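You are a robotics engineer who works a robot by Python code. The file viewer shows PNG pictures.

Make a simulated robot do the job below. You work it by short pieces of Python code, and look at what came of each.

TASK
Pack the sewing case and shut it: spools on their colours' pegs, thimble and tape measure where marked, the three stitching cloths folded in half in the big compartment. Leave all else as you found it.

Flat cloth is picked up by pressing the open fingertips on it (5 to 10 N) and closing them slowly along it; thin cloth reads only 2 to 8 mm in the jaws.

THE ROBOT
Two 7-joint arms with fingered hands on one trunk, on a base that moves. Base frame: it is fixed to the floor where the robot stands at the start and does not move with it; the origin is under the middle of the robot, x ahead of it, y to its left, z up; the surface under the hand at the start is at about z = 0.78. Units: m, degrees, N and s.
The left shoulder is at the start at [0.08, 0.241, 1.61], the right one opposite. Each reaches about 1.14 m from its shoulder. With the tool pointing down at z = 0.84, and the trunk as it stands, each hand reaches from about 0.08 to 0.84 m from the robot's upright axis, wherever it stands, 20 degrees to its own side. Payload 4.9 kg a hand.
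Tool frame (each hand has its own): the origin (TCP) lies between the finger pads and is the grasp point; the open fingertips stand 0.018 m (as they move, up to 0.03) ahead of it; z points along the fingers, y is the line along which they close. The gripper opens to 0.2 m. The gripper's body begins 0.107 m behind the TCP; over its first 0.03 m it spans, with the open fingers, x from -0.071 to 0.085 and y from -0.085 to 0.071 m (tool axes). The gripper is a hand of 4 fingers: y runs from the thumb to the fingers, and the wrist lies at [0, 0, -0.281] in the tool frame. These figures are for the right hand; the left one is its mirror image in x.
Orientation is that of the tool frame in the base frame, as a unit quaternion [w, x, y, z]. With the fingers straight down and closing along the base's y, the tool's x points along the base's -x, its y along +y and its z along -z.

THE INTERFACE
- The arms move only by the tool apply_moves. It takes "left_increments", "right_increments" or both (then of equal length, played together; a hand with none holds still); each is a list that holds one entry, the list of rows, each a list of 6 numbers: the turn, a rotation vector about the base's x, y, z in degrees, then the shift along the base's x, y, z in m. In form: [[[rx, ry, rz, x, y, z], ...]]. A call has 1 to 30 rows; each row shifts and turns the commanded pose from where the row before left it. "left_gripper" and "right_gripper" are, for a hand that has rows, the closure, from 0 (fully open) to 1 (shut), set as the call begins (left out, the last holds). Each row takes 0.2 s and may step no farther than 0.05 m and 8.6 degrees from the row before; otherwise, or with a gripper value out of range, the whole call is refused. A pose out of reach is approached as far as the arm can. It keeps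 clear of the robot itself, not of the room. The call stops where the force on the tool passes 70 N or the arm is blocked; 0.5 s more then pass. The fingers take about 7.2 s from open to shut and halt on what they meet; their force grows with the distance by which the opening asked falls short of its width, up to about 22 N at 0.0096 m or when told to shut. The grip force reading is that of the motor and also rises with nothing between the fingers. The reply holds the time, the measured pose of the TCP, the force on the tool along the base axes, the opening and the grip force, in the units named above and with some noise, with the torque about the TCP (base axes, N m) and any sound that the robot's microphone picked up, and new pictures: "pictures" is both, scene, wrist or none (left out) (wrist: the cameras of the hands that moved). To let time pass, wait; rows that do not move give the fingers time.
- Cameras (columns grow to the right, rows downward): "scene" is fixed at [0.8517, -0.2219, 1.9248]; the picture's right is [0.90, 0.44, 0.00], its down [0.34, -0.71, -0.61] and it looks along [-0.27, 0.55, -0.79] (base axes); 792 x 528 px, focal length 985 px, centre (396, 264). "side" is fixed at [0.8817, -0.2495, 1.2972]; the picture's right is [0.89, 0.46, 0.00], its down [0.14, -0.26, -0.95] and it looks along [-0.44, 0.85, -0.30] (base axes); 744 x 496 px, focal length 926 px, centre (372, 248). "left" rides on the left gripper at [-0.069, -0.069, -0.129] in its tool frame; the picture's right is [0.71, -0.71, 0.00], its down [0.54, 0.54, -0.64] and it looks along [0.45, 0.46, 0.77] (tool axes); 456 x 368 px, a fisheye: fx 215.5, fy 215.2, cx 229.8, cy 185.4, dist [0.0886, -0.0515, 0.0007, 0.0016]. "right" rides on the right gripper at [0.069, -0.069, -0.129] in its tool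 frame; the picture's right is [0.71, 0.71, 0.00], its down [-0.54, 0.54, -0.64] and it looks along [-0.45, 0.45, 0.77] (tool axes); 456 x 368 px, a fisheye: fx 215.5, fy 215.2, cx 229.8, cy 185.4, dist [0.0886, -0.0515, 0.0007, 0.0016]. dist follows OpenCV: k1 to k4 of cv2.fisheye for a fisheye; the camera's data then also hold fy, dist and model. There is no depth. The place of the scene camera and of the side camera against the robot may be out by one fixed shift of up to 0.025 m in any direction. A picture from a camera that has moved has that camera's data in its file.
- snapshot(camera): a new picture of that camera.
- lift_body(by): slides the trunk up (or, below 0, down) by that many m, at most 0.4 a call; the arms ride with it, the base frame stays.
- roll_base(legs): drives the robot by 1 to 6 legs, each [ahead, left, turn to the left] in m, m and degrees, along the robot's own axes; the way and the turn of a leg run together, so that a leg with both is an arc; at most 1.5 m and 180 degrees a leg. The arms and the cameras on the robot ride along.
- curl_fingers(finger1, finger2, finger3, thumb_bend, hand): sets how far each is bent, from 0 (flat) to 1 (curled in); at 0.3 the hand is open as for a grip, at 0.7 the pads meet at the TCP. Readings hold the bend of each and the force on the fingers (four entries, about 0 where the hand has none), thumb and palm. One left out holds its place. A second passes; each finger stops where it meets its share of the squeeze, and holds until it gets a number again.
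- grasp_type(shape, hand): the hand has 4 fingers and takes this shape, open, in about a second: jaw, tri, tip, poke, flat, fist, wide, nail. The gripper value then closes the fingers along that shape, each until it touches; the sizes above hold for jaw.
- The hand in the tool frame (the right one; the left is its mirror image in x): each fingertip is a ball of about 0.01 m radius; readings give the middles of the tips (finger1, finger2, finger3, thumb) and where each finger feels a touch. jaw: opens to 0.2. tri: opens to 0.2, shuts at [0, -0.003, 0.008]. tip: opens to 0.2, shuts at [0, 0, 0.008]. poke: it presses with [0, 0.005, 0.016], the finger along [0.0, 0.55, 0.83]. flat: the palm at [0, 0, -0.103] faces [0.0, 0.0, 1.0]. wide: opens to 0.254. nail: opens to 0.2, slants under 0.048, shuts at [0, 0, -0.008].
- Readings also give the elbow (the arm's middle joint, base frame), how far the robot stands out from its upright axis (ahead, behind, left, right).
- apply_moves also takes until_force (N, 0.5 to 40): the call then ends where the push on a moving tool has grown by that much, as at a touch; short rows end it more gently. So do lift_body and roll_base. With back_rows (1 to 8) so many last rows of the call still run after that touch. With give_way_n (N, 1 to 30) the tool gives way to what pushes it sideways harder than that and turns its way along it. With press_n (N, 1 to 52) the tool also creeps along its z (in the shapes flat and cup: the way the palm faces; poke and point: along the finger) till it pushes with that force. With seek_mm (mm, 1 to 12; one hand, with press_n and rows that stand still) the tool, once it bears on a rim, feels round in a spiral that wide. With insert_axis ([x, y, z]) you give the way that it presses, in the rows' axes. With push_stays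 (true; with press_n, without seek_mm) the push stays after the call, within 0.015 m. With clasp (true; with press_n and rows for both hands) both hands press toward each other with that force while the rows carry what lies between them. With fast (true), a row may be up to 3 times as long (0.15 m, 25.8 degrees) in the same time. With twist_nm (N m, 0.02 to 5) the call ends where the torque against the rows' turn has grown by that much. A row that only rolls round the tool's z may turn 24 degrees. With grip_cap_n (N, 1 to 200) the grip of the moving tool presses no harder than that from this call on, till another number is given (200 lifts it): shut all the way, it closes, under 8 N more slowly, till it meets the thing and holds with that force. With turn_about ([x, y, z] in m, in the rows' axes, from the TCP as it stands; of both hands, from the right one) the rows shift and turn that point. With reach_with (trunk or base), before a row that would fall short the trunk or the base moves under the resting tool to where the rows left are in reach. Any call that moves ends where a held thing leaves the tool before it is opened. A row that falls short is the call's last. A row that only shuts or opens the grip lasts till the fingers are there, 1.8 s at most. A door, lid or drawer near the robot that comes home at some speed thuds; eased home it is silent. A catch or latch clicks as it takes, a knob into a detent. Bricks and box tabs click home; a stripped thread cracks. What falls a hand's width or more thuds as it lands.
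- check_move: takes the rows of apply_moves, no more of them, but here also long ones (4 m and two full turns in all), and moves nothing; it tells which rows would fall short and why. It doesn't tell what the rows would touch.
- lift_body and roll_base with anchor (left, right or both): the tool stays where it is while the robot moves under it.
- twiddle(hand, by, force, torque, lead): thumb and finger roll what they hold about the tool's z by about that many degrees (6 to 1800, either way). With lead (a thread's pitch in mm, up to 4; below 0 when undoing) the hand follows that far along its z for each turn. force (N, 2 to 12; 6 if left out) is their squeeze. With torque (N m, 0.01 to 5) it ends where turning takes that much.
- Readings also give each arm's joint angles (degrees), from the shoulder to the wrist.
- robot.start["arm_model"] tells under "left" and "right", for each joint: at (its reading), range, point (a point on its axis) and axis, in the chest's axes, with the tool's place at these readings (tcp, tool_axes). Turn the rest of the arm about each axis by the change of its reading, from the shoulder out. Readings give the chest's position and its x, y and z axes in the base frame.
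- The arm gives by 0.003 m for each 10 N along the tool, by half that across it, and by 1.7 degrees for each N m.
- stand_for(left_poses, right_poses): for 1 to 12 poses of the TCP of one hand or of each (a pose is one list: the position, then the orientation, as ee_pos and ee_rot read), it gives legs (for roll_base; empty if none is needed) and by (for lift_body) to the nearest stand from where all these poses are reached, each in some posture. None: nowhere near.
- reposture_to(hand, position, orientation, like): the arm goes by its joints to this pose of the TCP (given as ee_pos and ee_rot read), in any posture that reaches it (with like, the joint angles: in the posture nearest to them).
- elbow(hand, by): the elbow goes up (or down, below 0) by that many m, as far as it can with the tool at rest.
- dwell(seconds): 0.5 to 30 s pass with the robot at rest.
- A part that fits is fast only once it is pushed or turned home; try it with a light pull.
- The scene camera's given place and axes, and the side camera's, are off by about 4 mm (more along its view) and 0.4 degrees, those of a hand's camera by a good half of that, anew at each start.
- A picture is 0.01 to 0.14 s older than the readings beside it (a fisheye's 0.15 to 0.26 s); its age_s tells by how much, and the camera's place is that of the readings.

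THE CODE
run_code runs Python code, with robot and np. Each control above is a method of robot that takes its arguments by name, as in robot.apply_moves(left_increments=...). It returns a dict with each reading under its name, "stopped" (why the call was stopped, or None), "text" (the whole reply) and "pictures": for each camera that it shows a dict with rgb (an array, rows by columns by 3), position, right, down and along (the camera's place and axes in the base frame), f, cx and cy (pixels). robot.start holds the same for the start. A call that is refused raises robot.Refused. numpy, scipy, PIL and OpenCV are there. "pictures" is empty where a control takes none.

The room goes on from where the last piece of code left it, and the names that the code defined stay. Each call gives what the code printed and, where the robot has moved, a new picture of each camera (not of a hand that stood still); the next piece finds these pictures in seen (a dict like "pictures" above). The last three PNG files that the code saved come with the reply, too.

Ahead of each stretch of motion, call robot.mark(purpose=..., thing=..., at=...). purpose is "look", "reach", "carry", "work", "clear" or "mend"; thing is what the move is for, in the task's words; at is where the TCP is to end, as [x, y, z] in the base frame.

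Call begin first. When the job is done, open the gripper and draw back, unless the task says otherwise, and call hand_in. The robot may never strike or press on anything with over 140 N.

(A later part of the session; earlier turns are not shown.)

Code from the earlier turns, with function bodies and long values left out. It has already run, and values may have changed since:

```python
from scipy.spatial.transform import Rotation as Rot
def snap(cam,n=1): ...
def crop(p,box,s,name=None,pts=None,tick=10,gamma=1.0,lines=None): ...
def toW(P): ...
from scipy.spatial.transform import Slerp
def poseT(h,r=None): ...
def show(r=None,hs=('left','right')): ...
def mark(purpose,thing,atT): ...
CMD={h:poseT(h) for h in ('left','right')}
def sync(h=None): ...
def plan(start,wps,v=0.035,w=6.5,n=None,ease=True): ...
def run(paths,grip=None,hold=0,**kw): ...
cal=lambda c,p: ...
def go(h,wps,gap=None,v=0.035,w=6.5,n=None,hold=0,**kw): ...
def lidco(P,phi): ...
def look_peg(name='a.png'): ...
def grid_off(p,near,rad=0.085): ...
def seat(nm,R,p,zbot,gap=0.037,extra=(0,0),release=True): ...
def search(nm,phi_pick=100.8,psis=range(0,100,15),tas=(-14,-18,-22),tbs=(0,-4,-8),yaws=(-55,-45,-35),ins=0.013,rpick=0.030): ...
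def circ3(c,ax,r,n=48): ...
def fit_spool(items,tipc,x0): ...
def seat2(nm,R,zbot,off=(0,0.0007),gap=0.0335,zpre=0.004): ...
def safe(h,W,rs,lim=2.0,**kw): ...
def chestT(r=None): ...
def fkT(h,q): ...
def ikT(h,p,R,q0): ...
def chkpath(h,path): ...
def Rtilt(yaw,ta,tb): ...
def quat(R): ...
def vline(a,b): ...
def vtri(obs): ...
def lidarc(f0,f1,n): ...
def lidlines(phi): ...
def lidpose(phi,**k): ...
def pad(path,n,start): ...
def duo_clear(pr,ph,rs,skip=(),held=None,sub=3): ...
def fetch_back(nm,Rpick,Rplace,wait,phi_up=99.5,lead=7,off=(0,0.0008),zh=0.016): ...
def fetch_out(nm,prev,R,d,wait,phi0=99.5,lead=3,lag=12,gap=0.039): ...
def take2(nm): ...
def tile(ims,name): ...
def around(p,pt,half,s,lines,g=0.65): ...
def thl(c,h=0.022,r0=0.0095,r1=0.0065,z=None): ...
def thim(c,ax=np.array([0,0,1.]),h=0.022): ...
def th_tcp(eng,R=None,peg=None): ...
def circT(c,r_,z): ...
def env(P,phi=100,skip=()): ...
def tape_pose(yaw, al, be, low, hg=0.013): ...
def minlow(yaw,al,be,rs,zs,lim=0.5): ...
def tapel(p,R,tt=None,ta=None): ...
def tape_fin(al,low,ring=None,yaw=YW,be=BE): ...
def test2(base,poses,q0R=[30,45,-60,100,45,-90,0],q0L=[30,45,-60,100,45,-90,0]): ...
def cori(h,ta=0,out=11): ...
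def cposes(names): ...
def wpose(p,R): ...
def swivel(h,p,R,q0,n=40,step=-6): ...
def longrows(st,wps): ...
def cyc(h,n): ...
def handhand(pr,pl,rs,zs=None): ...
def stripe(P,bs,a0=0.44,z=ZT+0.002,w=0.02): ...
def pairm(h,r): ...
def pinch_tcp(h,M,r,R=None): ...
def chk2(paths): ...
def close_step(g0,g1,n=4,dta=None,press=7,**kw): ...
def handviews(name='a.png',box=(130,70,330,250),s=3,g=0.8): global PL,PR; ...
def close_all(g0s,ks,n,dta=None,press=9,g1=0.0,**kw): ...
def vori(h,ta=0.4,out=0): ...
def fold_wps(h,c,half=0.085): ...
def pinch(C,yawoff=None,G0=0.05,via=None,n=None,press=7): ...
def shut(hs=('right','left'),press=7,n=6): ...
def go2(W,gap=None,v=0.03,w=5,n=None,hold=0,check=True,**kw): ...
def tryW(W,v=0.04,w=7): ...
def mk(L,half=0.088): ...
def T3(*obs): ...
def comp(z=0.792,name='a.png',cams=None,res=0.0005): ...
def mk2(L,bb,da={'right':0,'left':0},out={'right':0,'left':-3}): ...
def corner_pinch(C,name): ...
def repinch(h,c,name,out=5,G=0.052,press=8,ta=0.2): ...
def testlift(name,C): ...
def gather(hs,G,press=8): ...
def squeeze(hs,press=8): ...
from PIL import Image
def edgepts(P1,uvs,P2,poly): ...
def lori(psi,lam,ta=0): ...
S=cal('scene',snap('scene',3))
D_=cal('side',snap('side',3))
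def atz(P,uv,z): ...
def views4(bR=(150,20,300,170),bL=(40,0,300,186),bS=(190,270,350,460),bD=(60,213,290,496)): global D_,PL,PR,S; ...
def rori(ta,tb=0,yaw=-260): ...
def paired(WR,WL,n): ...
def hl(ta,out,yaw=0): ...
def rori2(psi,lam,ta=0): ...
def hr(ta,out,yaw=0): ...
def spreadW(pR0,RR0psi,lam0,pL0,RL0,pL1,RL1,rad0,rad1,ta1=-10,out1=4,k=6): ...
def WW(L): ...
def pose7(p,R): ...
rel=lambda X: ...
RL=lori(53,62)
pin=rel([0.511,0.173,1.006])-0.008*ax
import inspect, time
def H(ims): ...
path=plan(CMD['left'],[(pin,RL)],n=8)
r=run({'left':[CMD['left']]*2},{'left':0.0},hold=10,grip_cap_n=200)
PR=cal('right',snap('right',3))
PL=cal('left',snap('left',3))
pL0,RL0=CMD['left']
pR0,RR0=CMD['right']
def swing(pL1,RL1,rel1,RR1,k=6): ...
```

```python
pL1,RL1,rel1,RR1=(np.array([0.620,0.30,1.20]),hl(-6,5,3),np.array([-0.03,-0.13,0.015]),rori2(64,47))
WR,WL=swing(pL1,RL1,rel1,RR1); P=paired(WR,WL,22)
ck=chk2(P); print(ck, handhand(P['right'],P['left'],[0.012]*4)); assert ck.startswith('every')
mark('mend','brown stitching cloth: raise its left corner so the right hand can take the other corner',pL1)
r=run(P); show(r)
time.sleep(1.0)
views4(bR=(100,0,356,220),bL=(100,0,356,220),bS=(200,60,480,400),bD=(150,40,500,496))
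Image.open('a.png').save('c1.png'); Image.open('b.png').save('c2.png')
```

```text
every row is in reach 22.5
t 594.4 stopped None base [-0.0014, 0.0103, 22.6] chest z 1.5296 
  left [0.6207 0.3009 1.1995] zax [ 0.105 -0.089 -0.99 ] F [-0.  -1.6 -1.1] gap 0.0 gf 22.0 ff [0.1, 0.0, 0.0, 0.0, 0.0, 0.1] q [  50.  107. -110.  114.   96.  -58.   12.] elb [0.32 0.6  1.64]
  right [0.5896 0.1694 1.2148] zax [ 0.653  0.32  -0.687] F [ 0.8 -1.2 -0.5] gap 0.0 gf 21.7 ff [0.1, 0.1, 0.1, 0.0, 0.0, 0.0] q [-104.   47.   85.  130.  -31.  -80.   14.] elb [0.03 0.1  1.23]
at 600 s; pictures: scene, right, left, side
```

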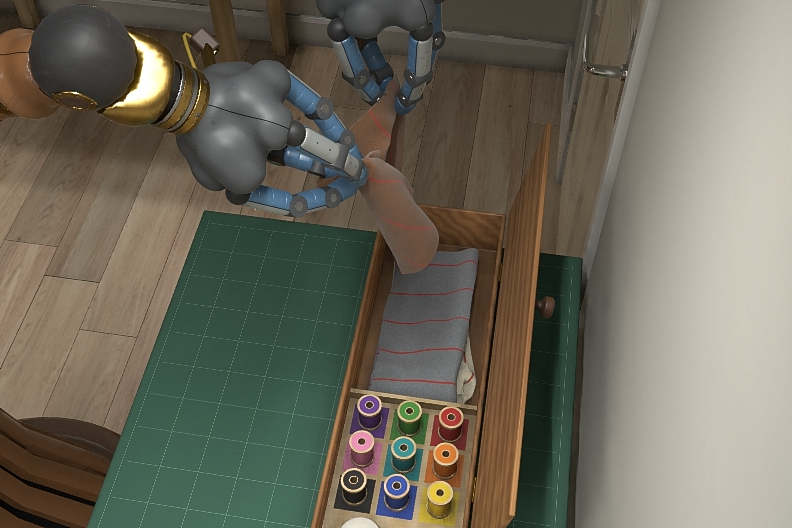

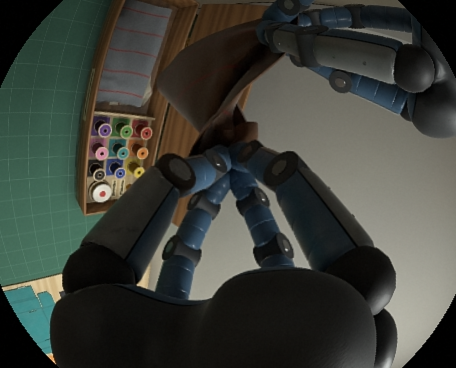

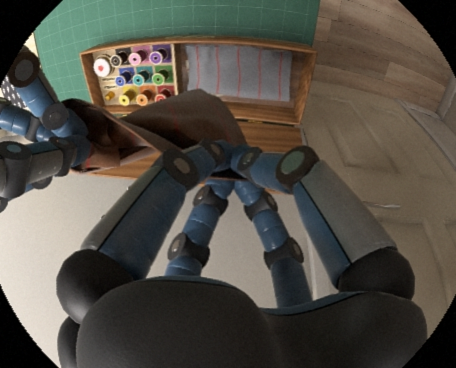

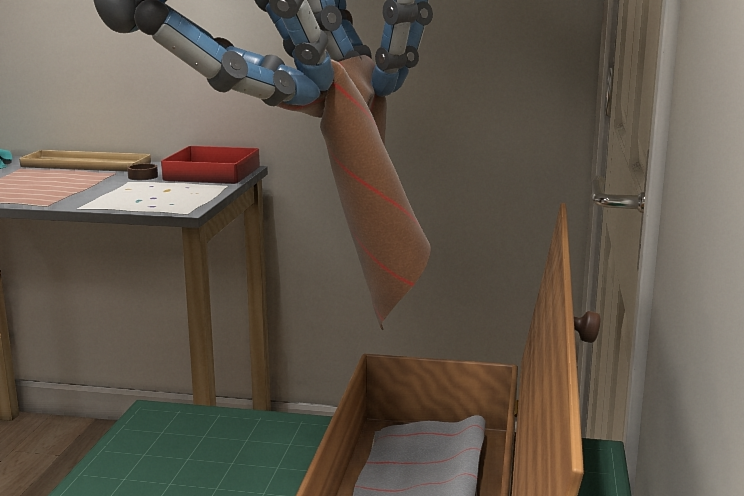

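```python
def V4(bR=(100,0,356,220),bL=(100,0,356,220),bS=(200,60,480,400),bD=(150,40,500,496),sR=3.3,sL=3.3,sS=2.6,sD=2,pts=None,fresh=True,g=0.6):
    global PR,PL,S,D_
    if fresh:
        PR=cal('right',snap('right',3)); PL=cal('left',snap('left',3)); S=cal('scene',snap('scene',3)); D_=cal('side',snap('side',3))
    pw=None if pts is None else [toW(p) for p in pts]
    Image.fromarray(H([crop(PR,bR,sR,gamma=g,pts=pw),crop(PL,bL,sL,gamma=g,pts=pw)])).save('v1.png')
    Image.fromarray(H([crop(S,bS,sS,gamma=0.7,pts=pw),crop(D_,bD,sD,gamma=0.7,pts=pw)])).save('v2.png')
V4(bR=(130,0,340,200),bL=(40,60,300,220),bS=(300,20,470,290),bD=(250,0,460,340),sR=4,sL=3.5,sS=3.4,sD=2.7)
```

```text
at 608 s; pictures: v1.png, v2.png
```

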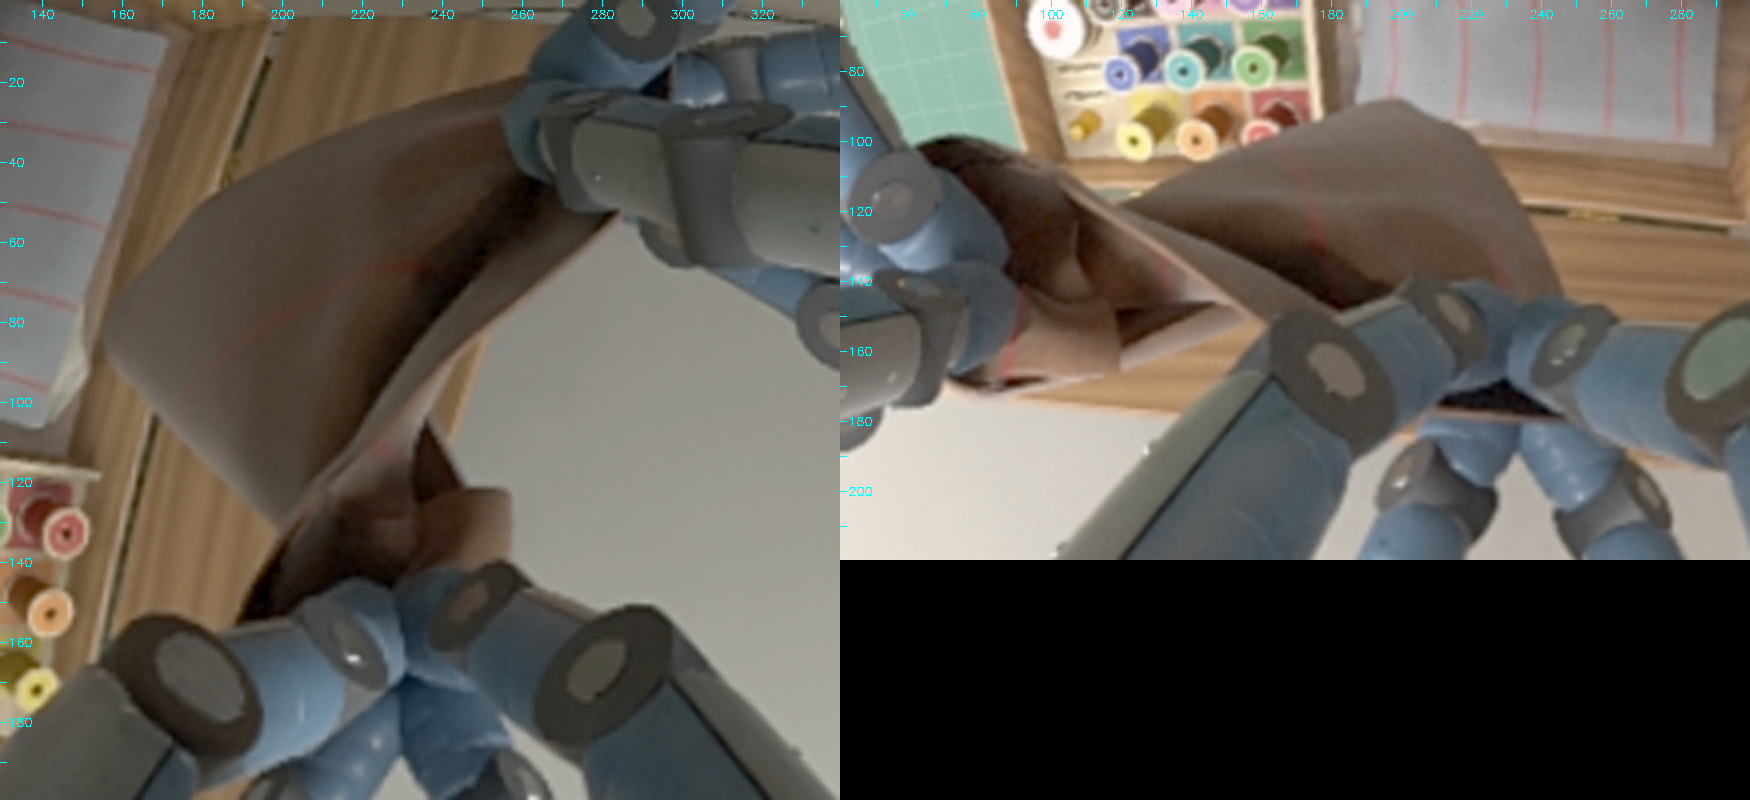

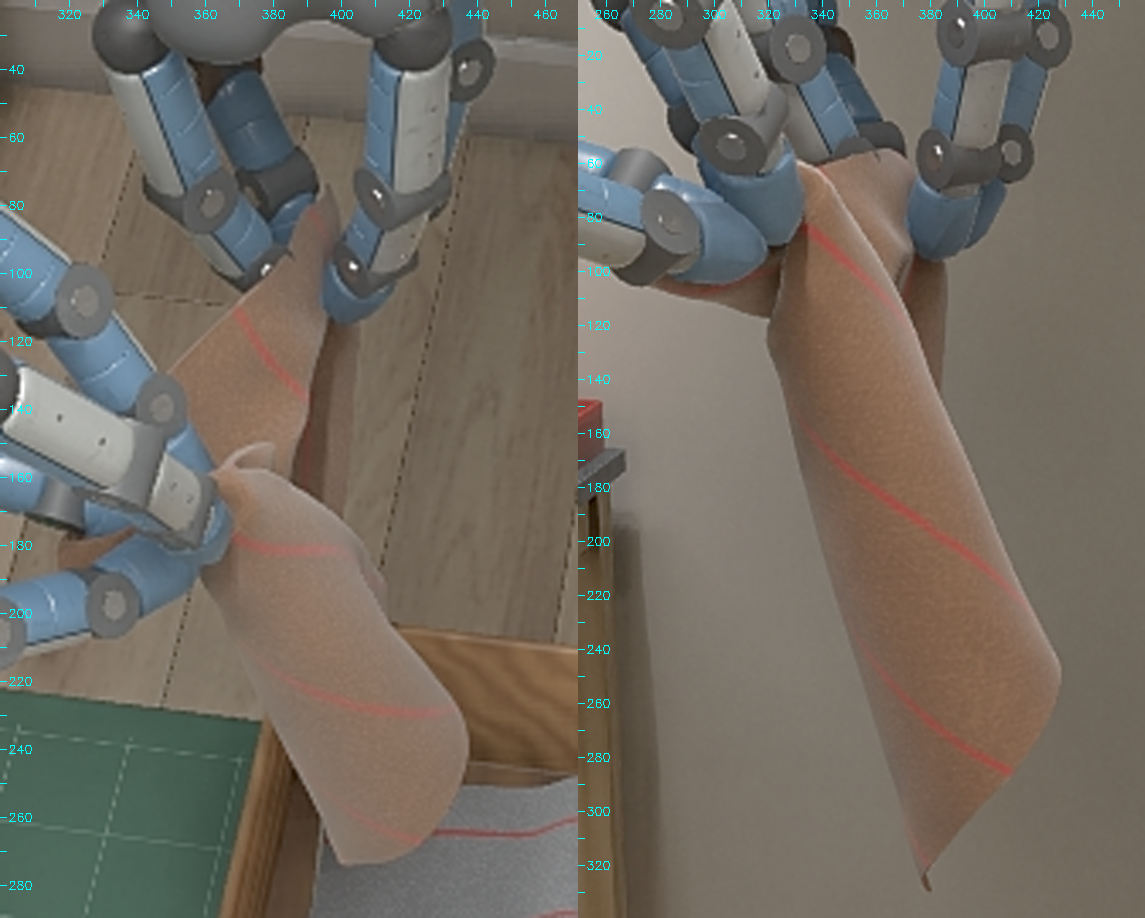

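```python
sync()
pR0,RR0=CMD['right']; axR=RR0.apply([0,0,1])
w1=(pR0-0.055*axR+[0,-0.01,-0.01],rori2(64,52)); w2=(np.array([0.505,0.135,1.14]),rori2(64,62))
path=[CMD['right']]*4+plan(CMD['right'],[w1,w2],n=16)
ck=chk2({'right':path}); print(ck); assert ck.startswith('every')
mark('mend','brown stitching cloth: let go of the crest and go toward the free corner',w2[0])
r=run({'right':path},{'right':0.052}); show(r)
time.sleep(2.0)
V4(bR=(60,0,340,200),bL=(100,20,330,220),bS=(280,20,480,330),bD=(250,0,500,460),sR=3.3,sL=3.5,sS=3,sD=2)
```

```text
every row is in reach
t 617.2 stopped None base [-0.0014, 0.0102, 22.6] chest z 1.5305 
  left [0.6205 0.301  1.1993] zax [ 0.105 -0.089 -0.99 ] F [ 0.1 -0.9 -1.2] gap 0.0 gf 22.0 ff [0.0, 0.0, 0.1, 0.1, 0.1, 0.1] q [  51.  106. -110.  114.   96.  -58.   12.] elb [0.32 0.6  1.64]
  right [0.5057 0.1347 1.1404] zax [ 0.796  0.387 -0.465] F [ 0.9 -0.5 -2.8] gap 0.0538 gf 0.1 ff [0.0, 0.0, 0.1, 0.0, 0.1, 0.1] q [-92. -19.  36. 137. -28. -72.  84.] elb [ 0.14 -0.33  1.1 ]
at 624 s; pictures: scene, right, side, v1.png, v2.png
```

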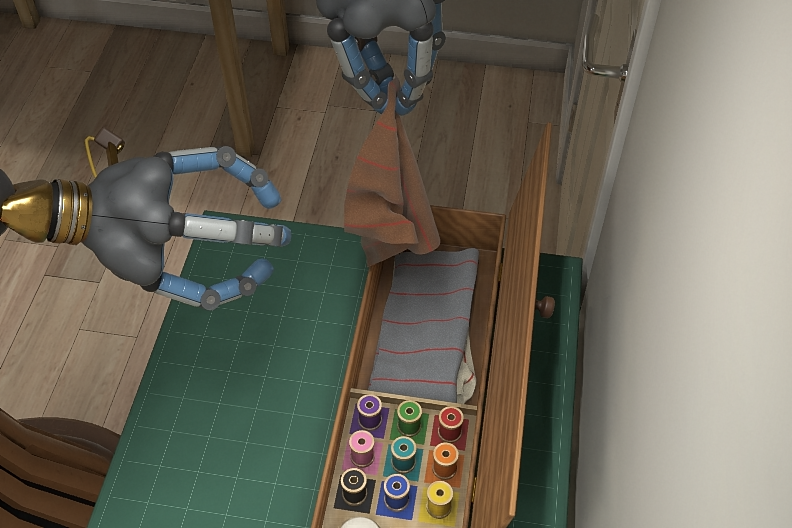

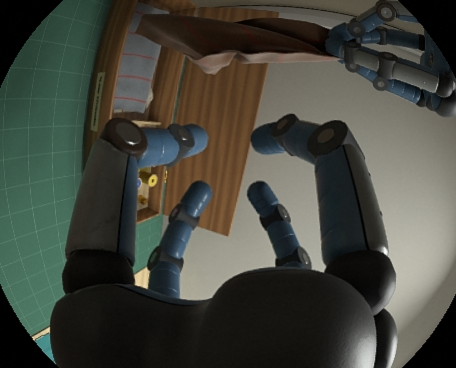

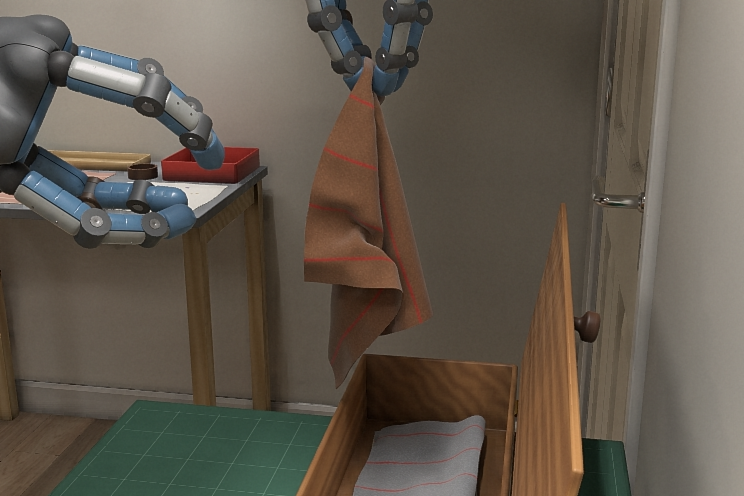

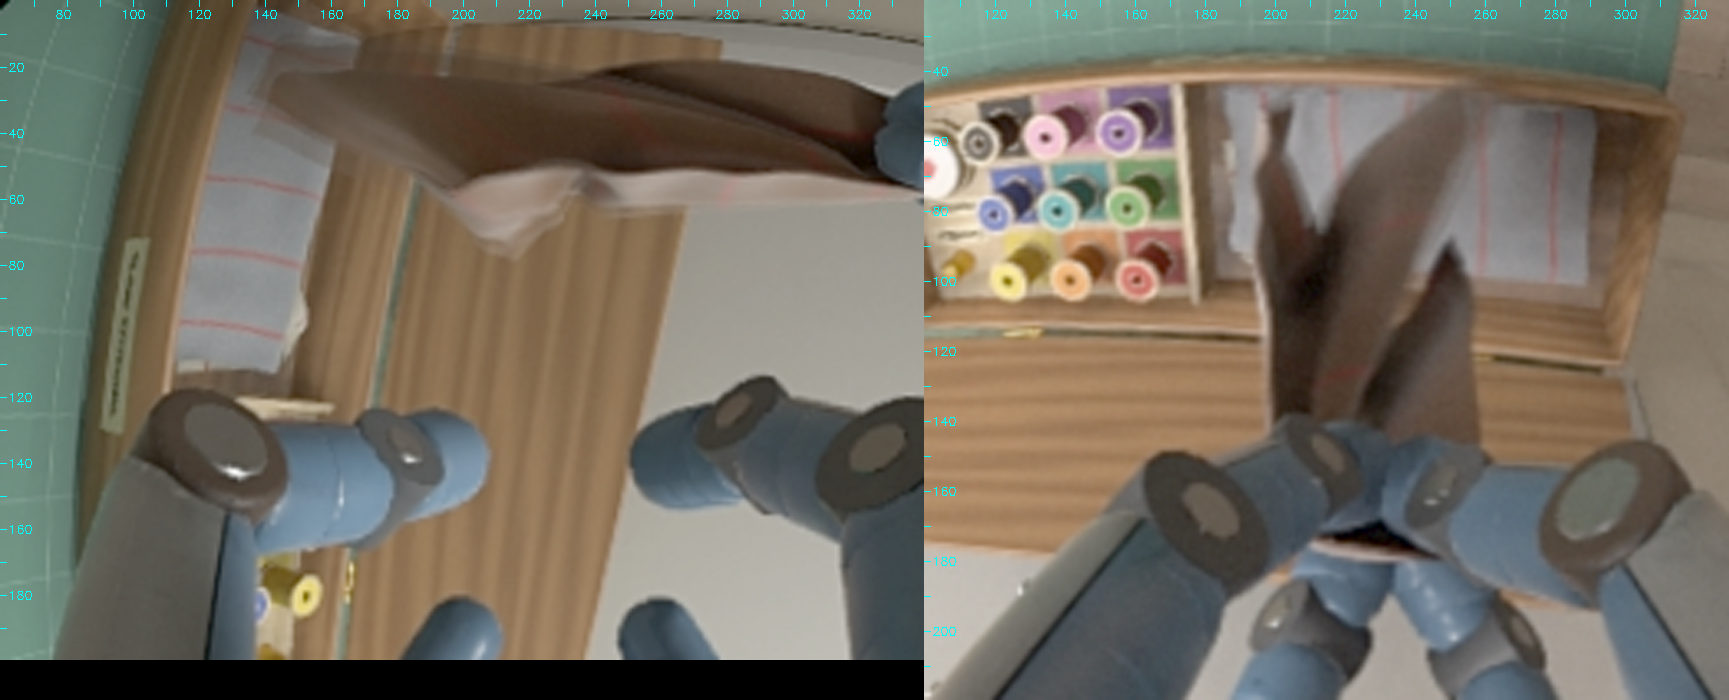

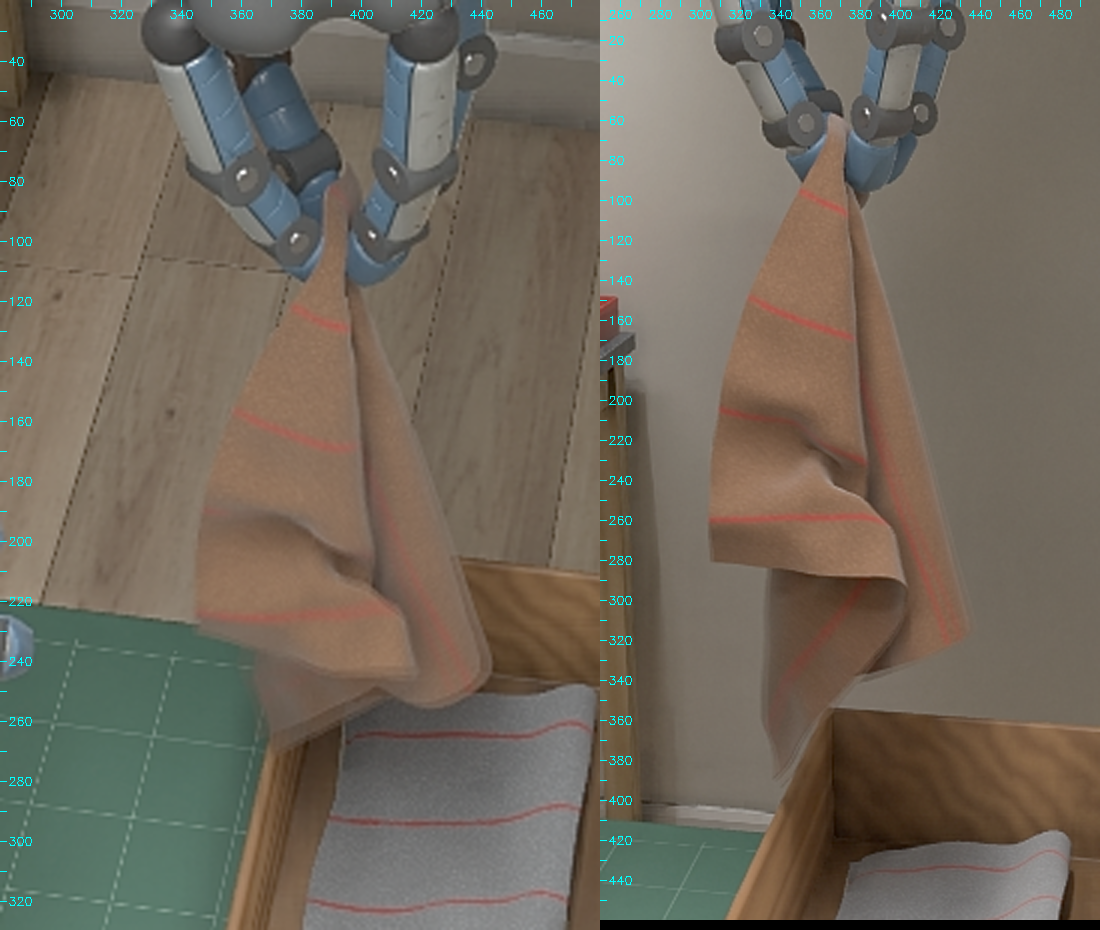

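```python
time.sleep(3.0)
V4(bR=(170,20,300,110),bL=(170,30,280,150),bS=(320,140,450,280),bD=(280,160,440,340),sR=7,sL=6,sS=6,sD=5)
```

```text
at 632 s; pictures: v1.png, v2.png
```

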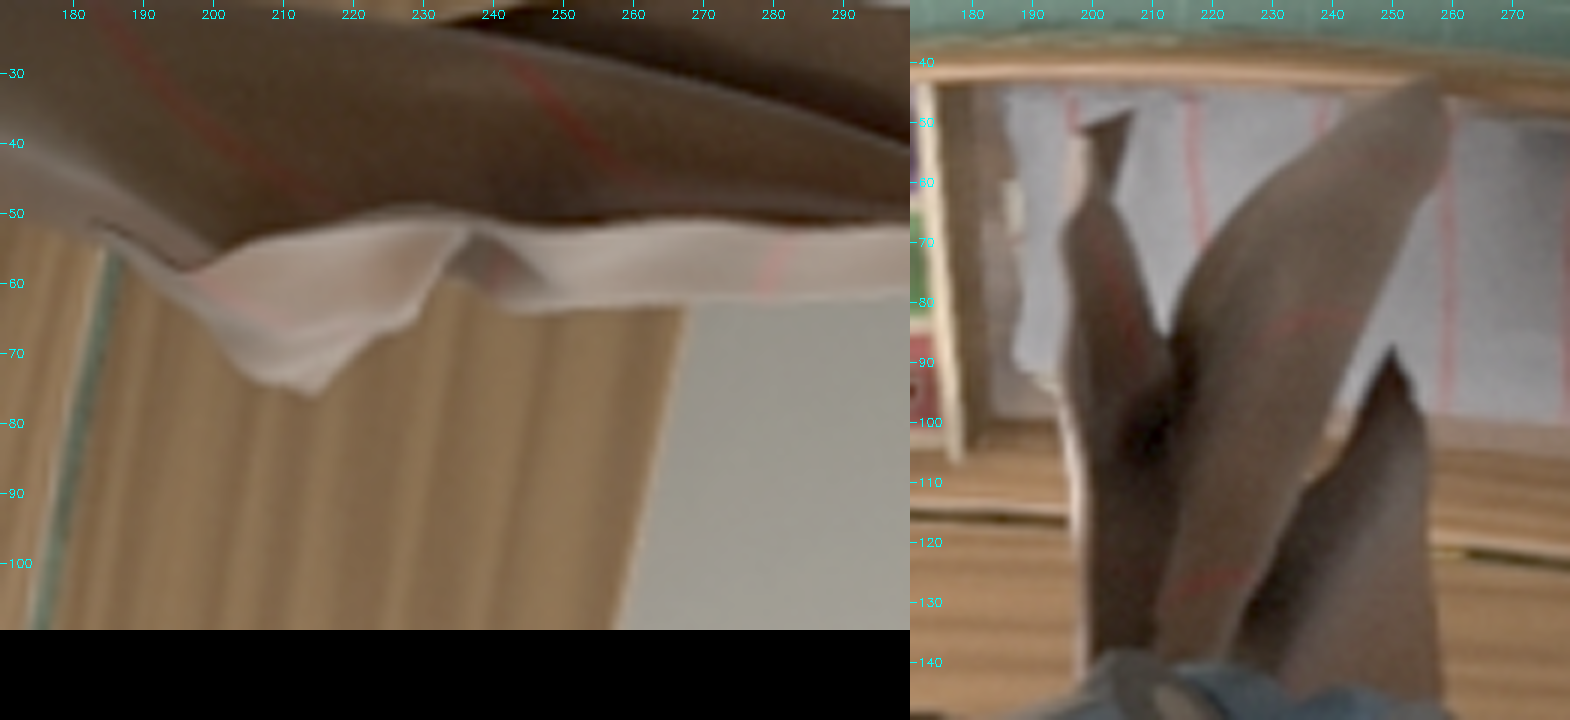

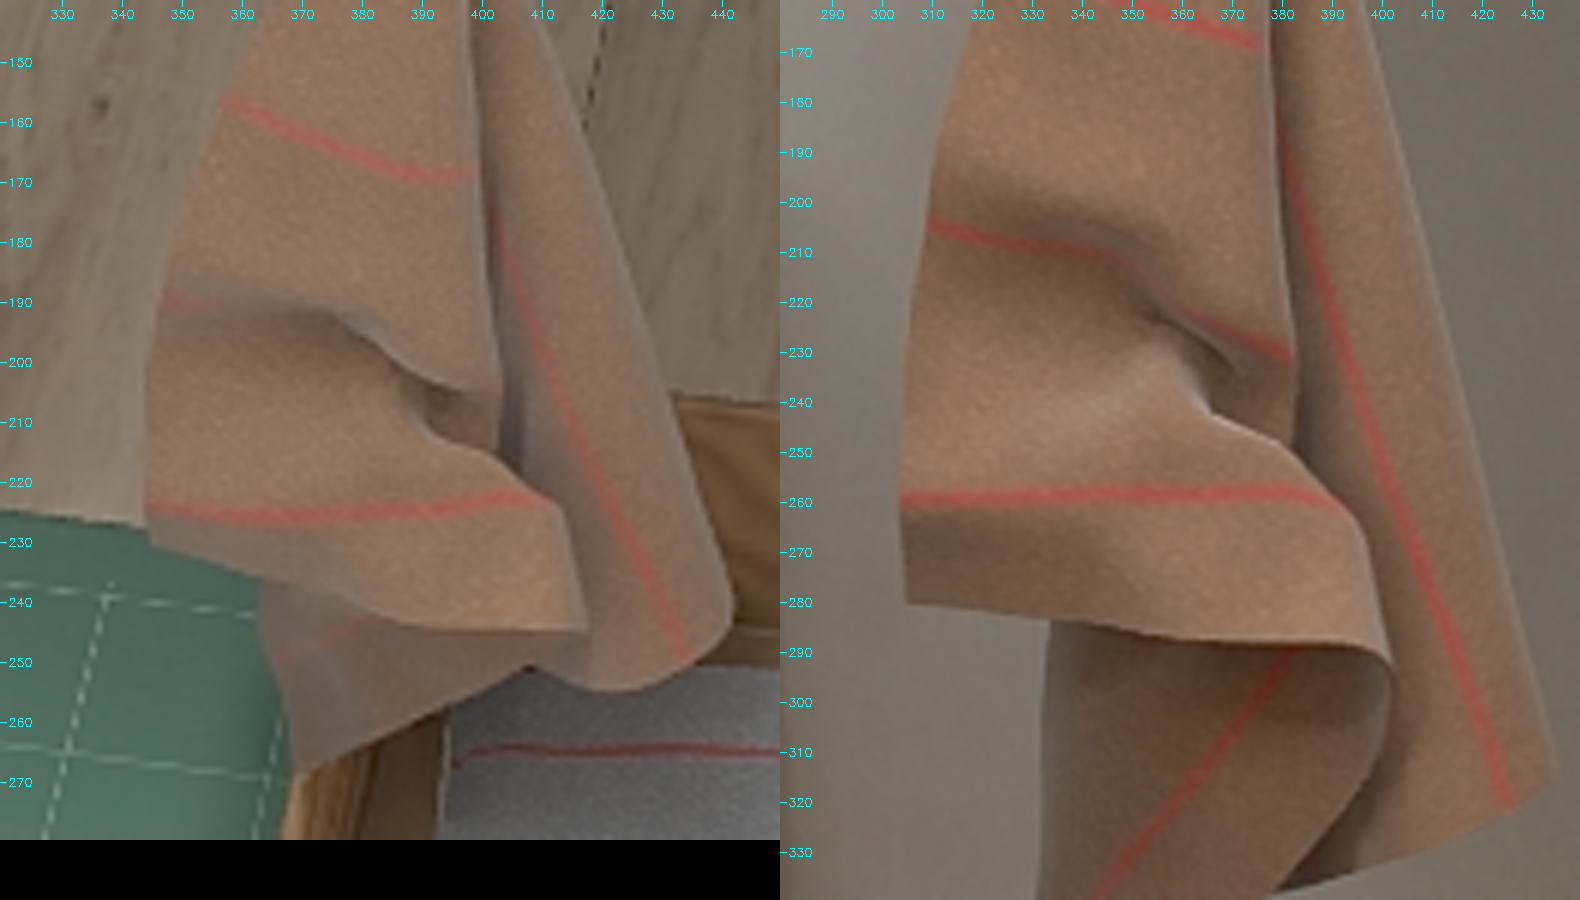

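```python
C=T3((D_,(305,280.3)),(S,(344.8,230.2)),(PL,(207,47.7)),(PR,(182.5,51.3)))
E1=T3((D_,(303.7,259.5)),(S,(344,223.7)),(PL,(197.5,51)),(PR,(196.5,58.5)))
E2=T3((D_,(309,204)),(S,(346.5,189.3)))
E3=T3((D_,(324.5,148)),(S,(357,156.3)))
edgepts(D_,[(320,281.7),(335,283.5),(350,285.7),(365,287.4),(385,288)],S,[(344.8,230.2),(362,235.3),(375,238.7),(383,242.5),(395,244),(416.5,244.5)])
edgepts(D_,[(320,259.3),(335,258.8),(350,258.3),(365,257.8),(380,257.8)],S,[(344,223.7),(352,225),(365,225.6),(380,224.8),(395,223.4),(408,222.3)])
print(poseT('left')[0], np.linalg.norm(C-poseT('left')[0]))
```

```text
[0.569  0.2495 1.0189] [[-0.7  1.3]
 [-0.3 -0.1]
 [-0.1  0.2]
 [ 0.9 -0.3]]
[0.5703 0.2413 1.041 ] [[-1.   1.5]
 [-0.6 -0.2]
 [-0.5  1.1]
 [ 0.7 -0.8]]
[0.5743 0.2518 1.09  ] [[-0.3  0. ]
 [ 0.2 -0. ]]
[0.5869 0.2593 1.1383] [[-0.7  0. ]
 [ 0.6 -0. ]]
(320, 281.7) [0.5847 0.2443 1.0215] 0.1
(335, 283.5) [0.5989 0.2416 1.0217] 0.0
(350, 285.7) [0.6131 0.2379 1.0218] 0.0
(365, 287.4) [0.6267 0.236  1.0218] 0.0
(385, 288) [0.6441 0.2376 1.0217] 0.0
(320, 259.3) [0.5866 0.2386 1.0443] 0.0
(335, 258.8) [0.5998 0.2397 1.0452] 0.1
(350, 258.3) [0.6124 0.2424 1.0454] 0.0
(365, 257.8) [0.625  0.2461 1.0454] 0.1
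(380, 257.8) [0.6375 0.2501 1.0448] 0.0
[0.6205 0.301  1.1993] 0.1945467639101496
at 632 s; pictures: none, as the robot has not moved
```

```python
sync()
print([ (j['range']) for j in robot.start['arm_model']['right']['joints']] if 'joints' in robot.start['arm_model']['right'] else robot.start['arm_model']['right'].keys())
pt=np.array([0.596,0.2405,1.046])
for psi in (66,72,78,84):
    RR=rori2(psi,62); axR=RR.apply([0,0,1]); pinR=pt-0.008*axR; pre=pinR-0.065*axR
    path=plan(CMD['right'],[(pre,RR),(pinR,RR)],n=12)
    pL0,RL0=CMD['left']
    WR,WL=spreadW(pinR,psi,62,pL0,RL0,np.array([0.645,0.380,1.125]),hl(-10,4),0.170,0.186,out1=5)
    sv=CMD['right']; CMD['right']=(pinR,RR); P=paired(WR,WL,16); CMD['right']=sv
    full={'right':path+P['right'],'left':[CMD['left']]*len(path)+P['left']}
    print(psi,np.round(pre,3),np.round(pinR,3),np.round(np.linalg.norm(pinR-pL0),3),handhand(full['right'],full['left'],[0.012]*4))
    try: print('   ',chk2(full))
    except Exception as e: print(e)
```

```text
dict_keys(['at', 'range', 'point', 'axis', 'slides', 'tcp', 'tool_axes'])
66 [0.537 0.214 1.08 ] [0.59  0.238 1.05 ] 0.165 67.5
    every row is in reach
72 [0.535 0.221 1.08 ] [0.589 0.238 1.05 ] 0.165 67.5
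    every row is in reach
78 [0.533 0.227 1.08 ] [0.589 0.239 1.05 ] 0.165 67.5
    every row is in reach
84 [0.532 0.234 1.08 ] [0.589 0.24  1.05 ] 0.165 67.5
    every row is in reach
at 637 s; pictures: scene, side
```

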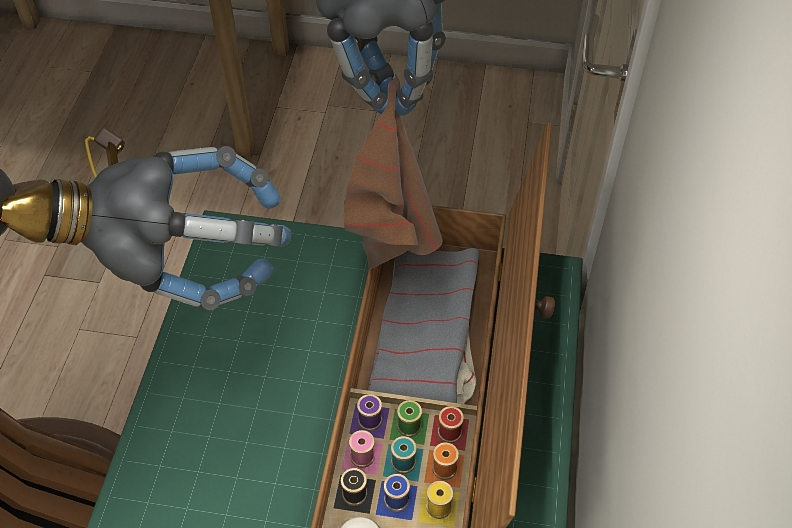

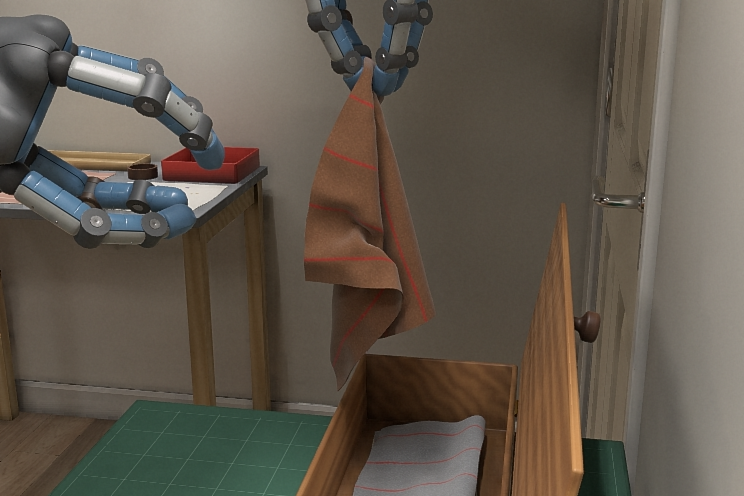

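```python
psi=84; RR=rori2(psi,62); axR=RR.apply([0,0,1]); pinR=pt-0.008*axR; pre=pinR-0.068*axR
mark('mend','brown stitching cloth: take the neighbouring corner with the right hand',pinR)
r=go('right',[(pre+[-0.015,-0.025,0.012],rori2(80,62)),(pre,RR)],n=11)
time.sleep(0.5)
V4(bR=(150,60,320,220),bL=(150,0,290,150),bS=(280,140,450,290),bD=(220,140,440,340),sR=5,sL=5,sS=5,sD=4,pts=[pt,C])
```

```text
t 640.0 stopped None base [-0.0014, 0.0102, 22.6] chest z 1.5308 
  right [0.5281 0.2332 1.0817] zax [ 0.878  0.09  -0.47 ] F [ 0.1 -1.4 -1.3] gap 0.0538 gf 0.0 ff [0.0, 0.0, 0.0, 0.1, 0.0, 0.0] q [-88.   3.  28. 111. -53. -77.  99.] elb [ 0.12 -0.16  1.09]
   err [-1.2 -0.3  0. ]
at 645 s; pictures: scene, right, side, v1.png, v2.png
```

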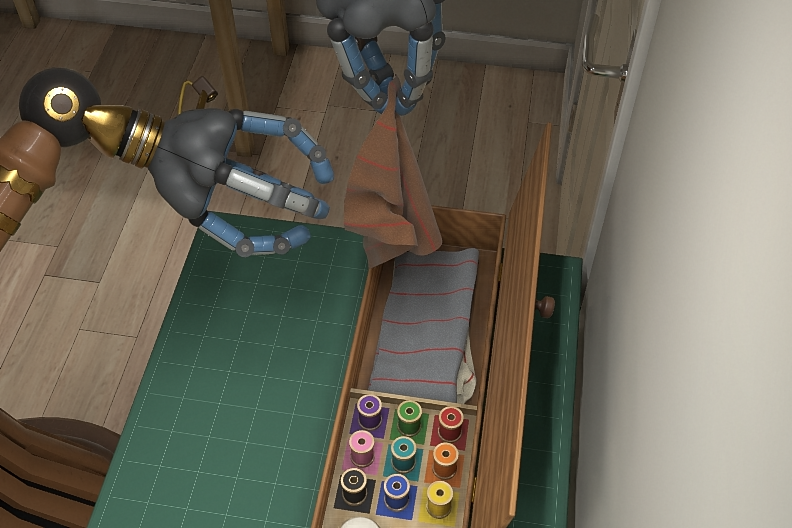

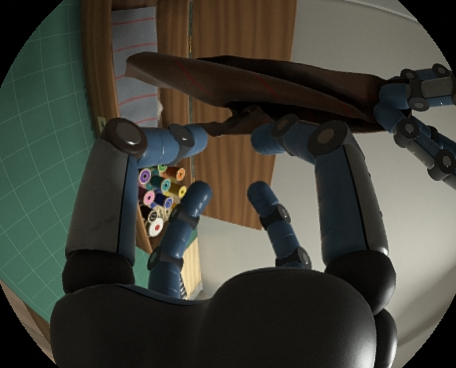

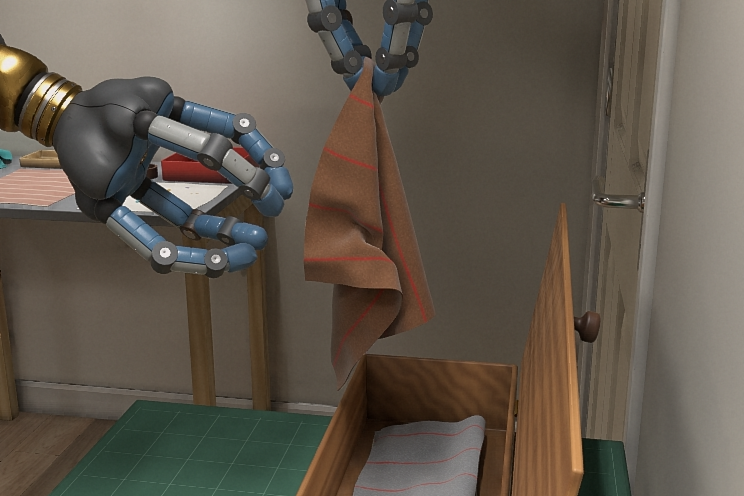

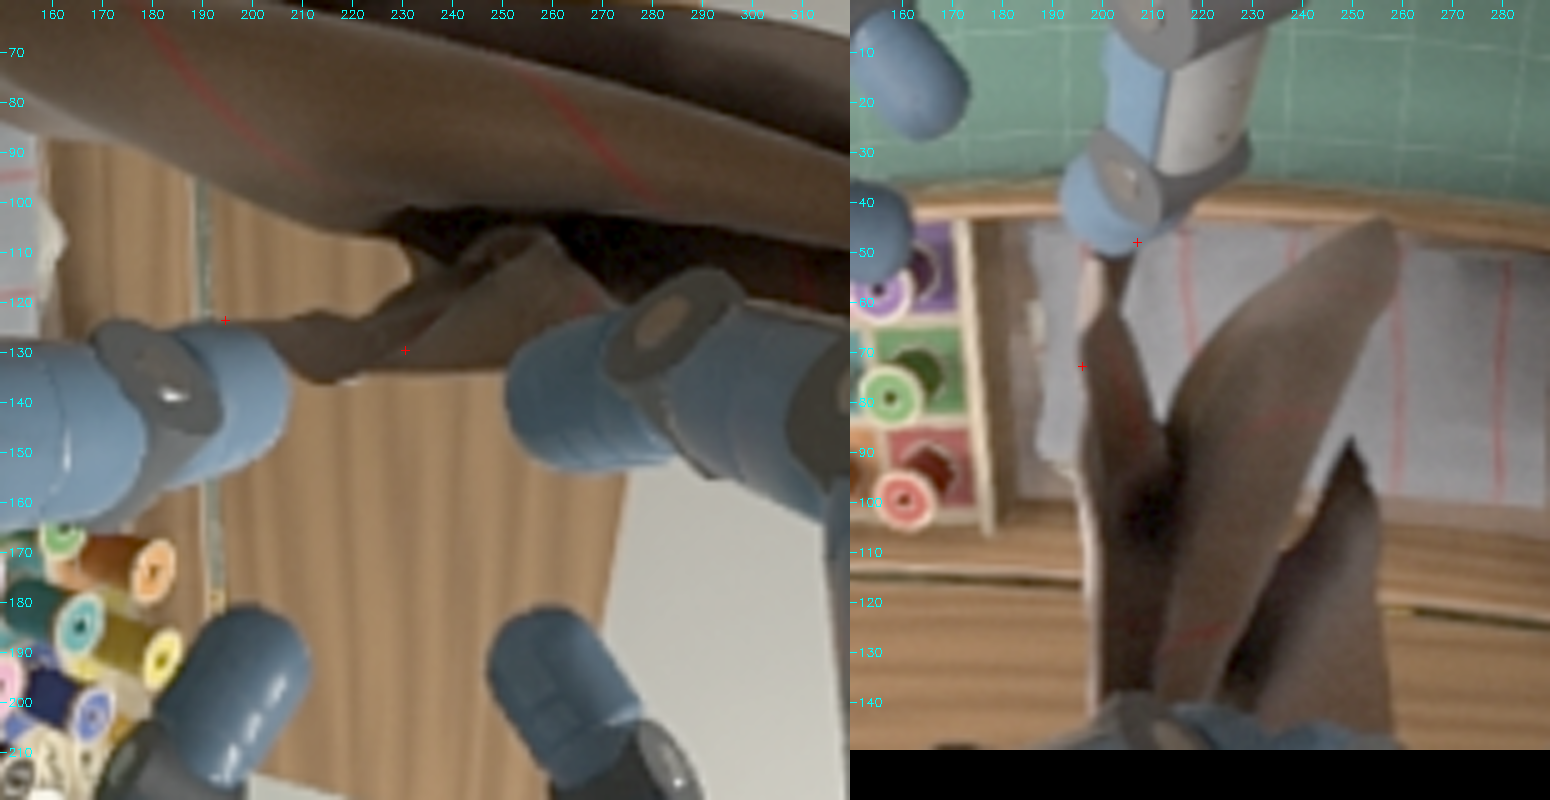

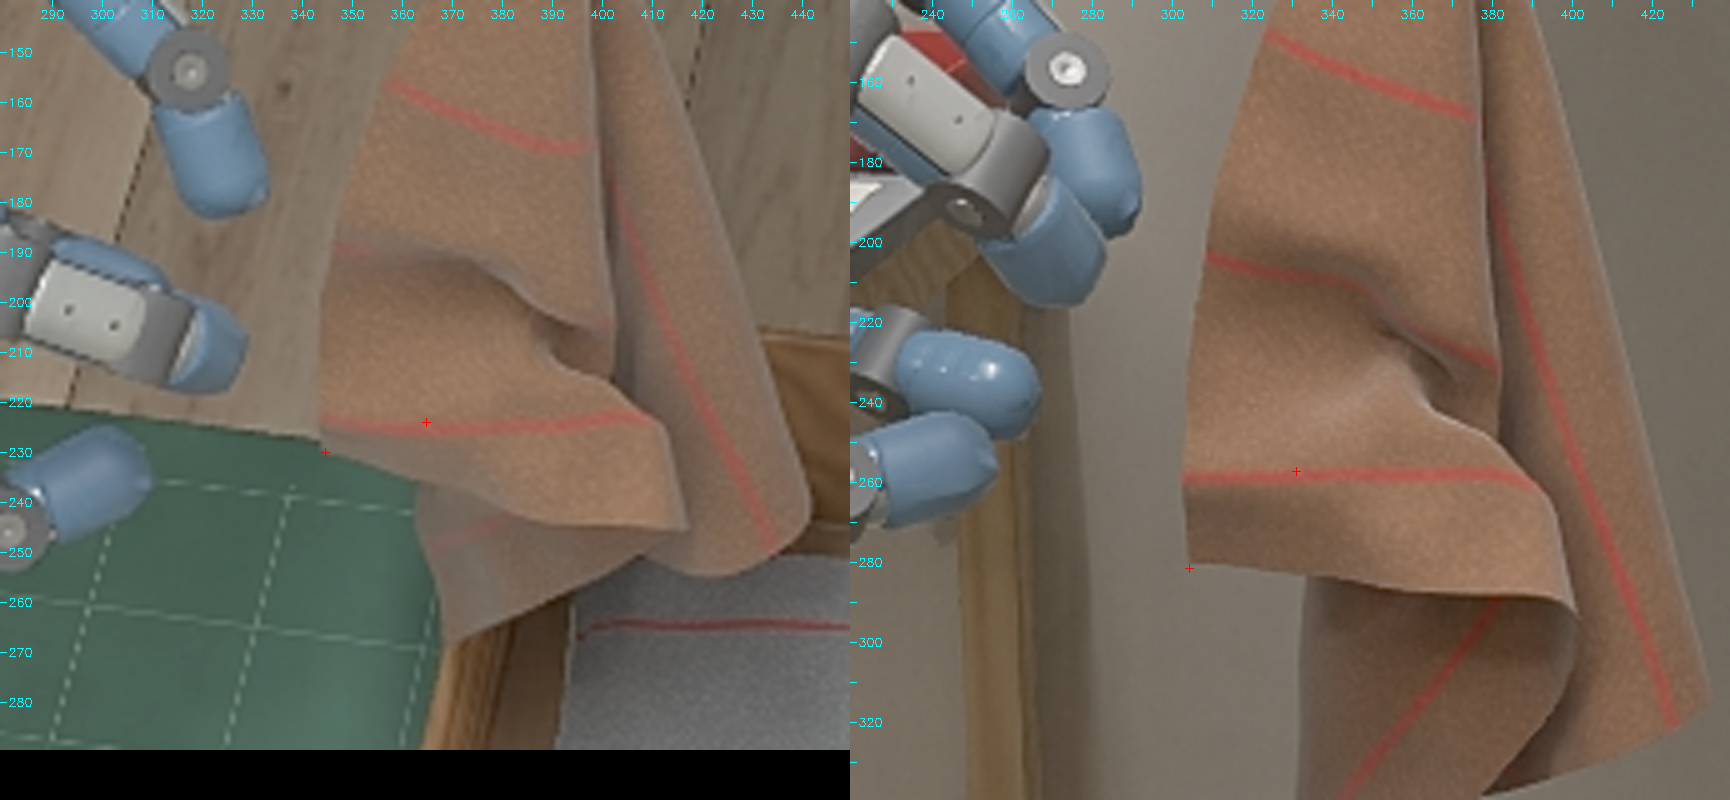

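```python
pinR2=pinR+[0,0.005,0]
r=go('right',[(pre+0.018*axR+[0,0.009,0],RR),(pinR2,RR)],n=8)
time.sleep(0.3)
V4(bR=(150,70,320,230),bL=(150,10,290,150),bS=(300,140,450,290),bD=(250,160,440,340),sR=5,sL=5,sS=5,sD=4)
```

```text
t 651.0 stopped None base [-0.0014, 0.0102, 22.6] chest z 1.5308 
  right [0.5896 0.2453 1.0497] zax [ 0.877  0.093 -0.471] F [ 0.2 -1.  -3.5] gap 0.0538 gf 0.1 ff [0.0, 0.0, 0.1, 0.1, 0.1, 0.0] q [-82.   7.  30. 102. -52. -68.  99.] elb [ 0.13 -0.13  1.09]
   err [ 0.6  0.6 -0.1]
at 656 s; pictures: scene, right, side, v1.png, v2.png
```

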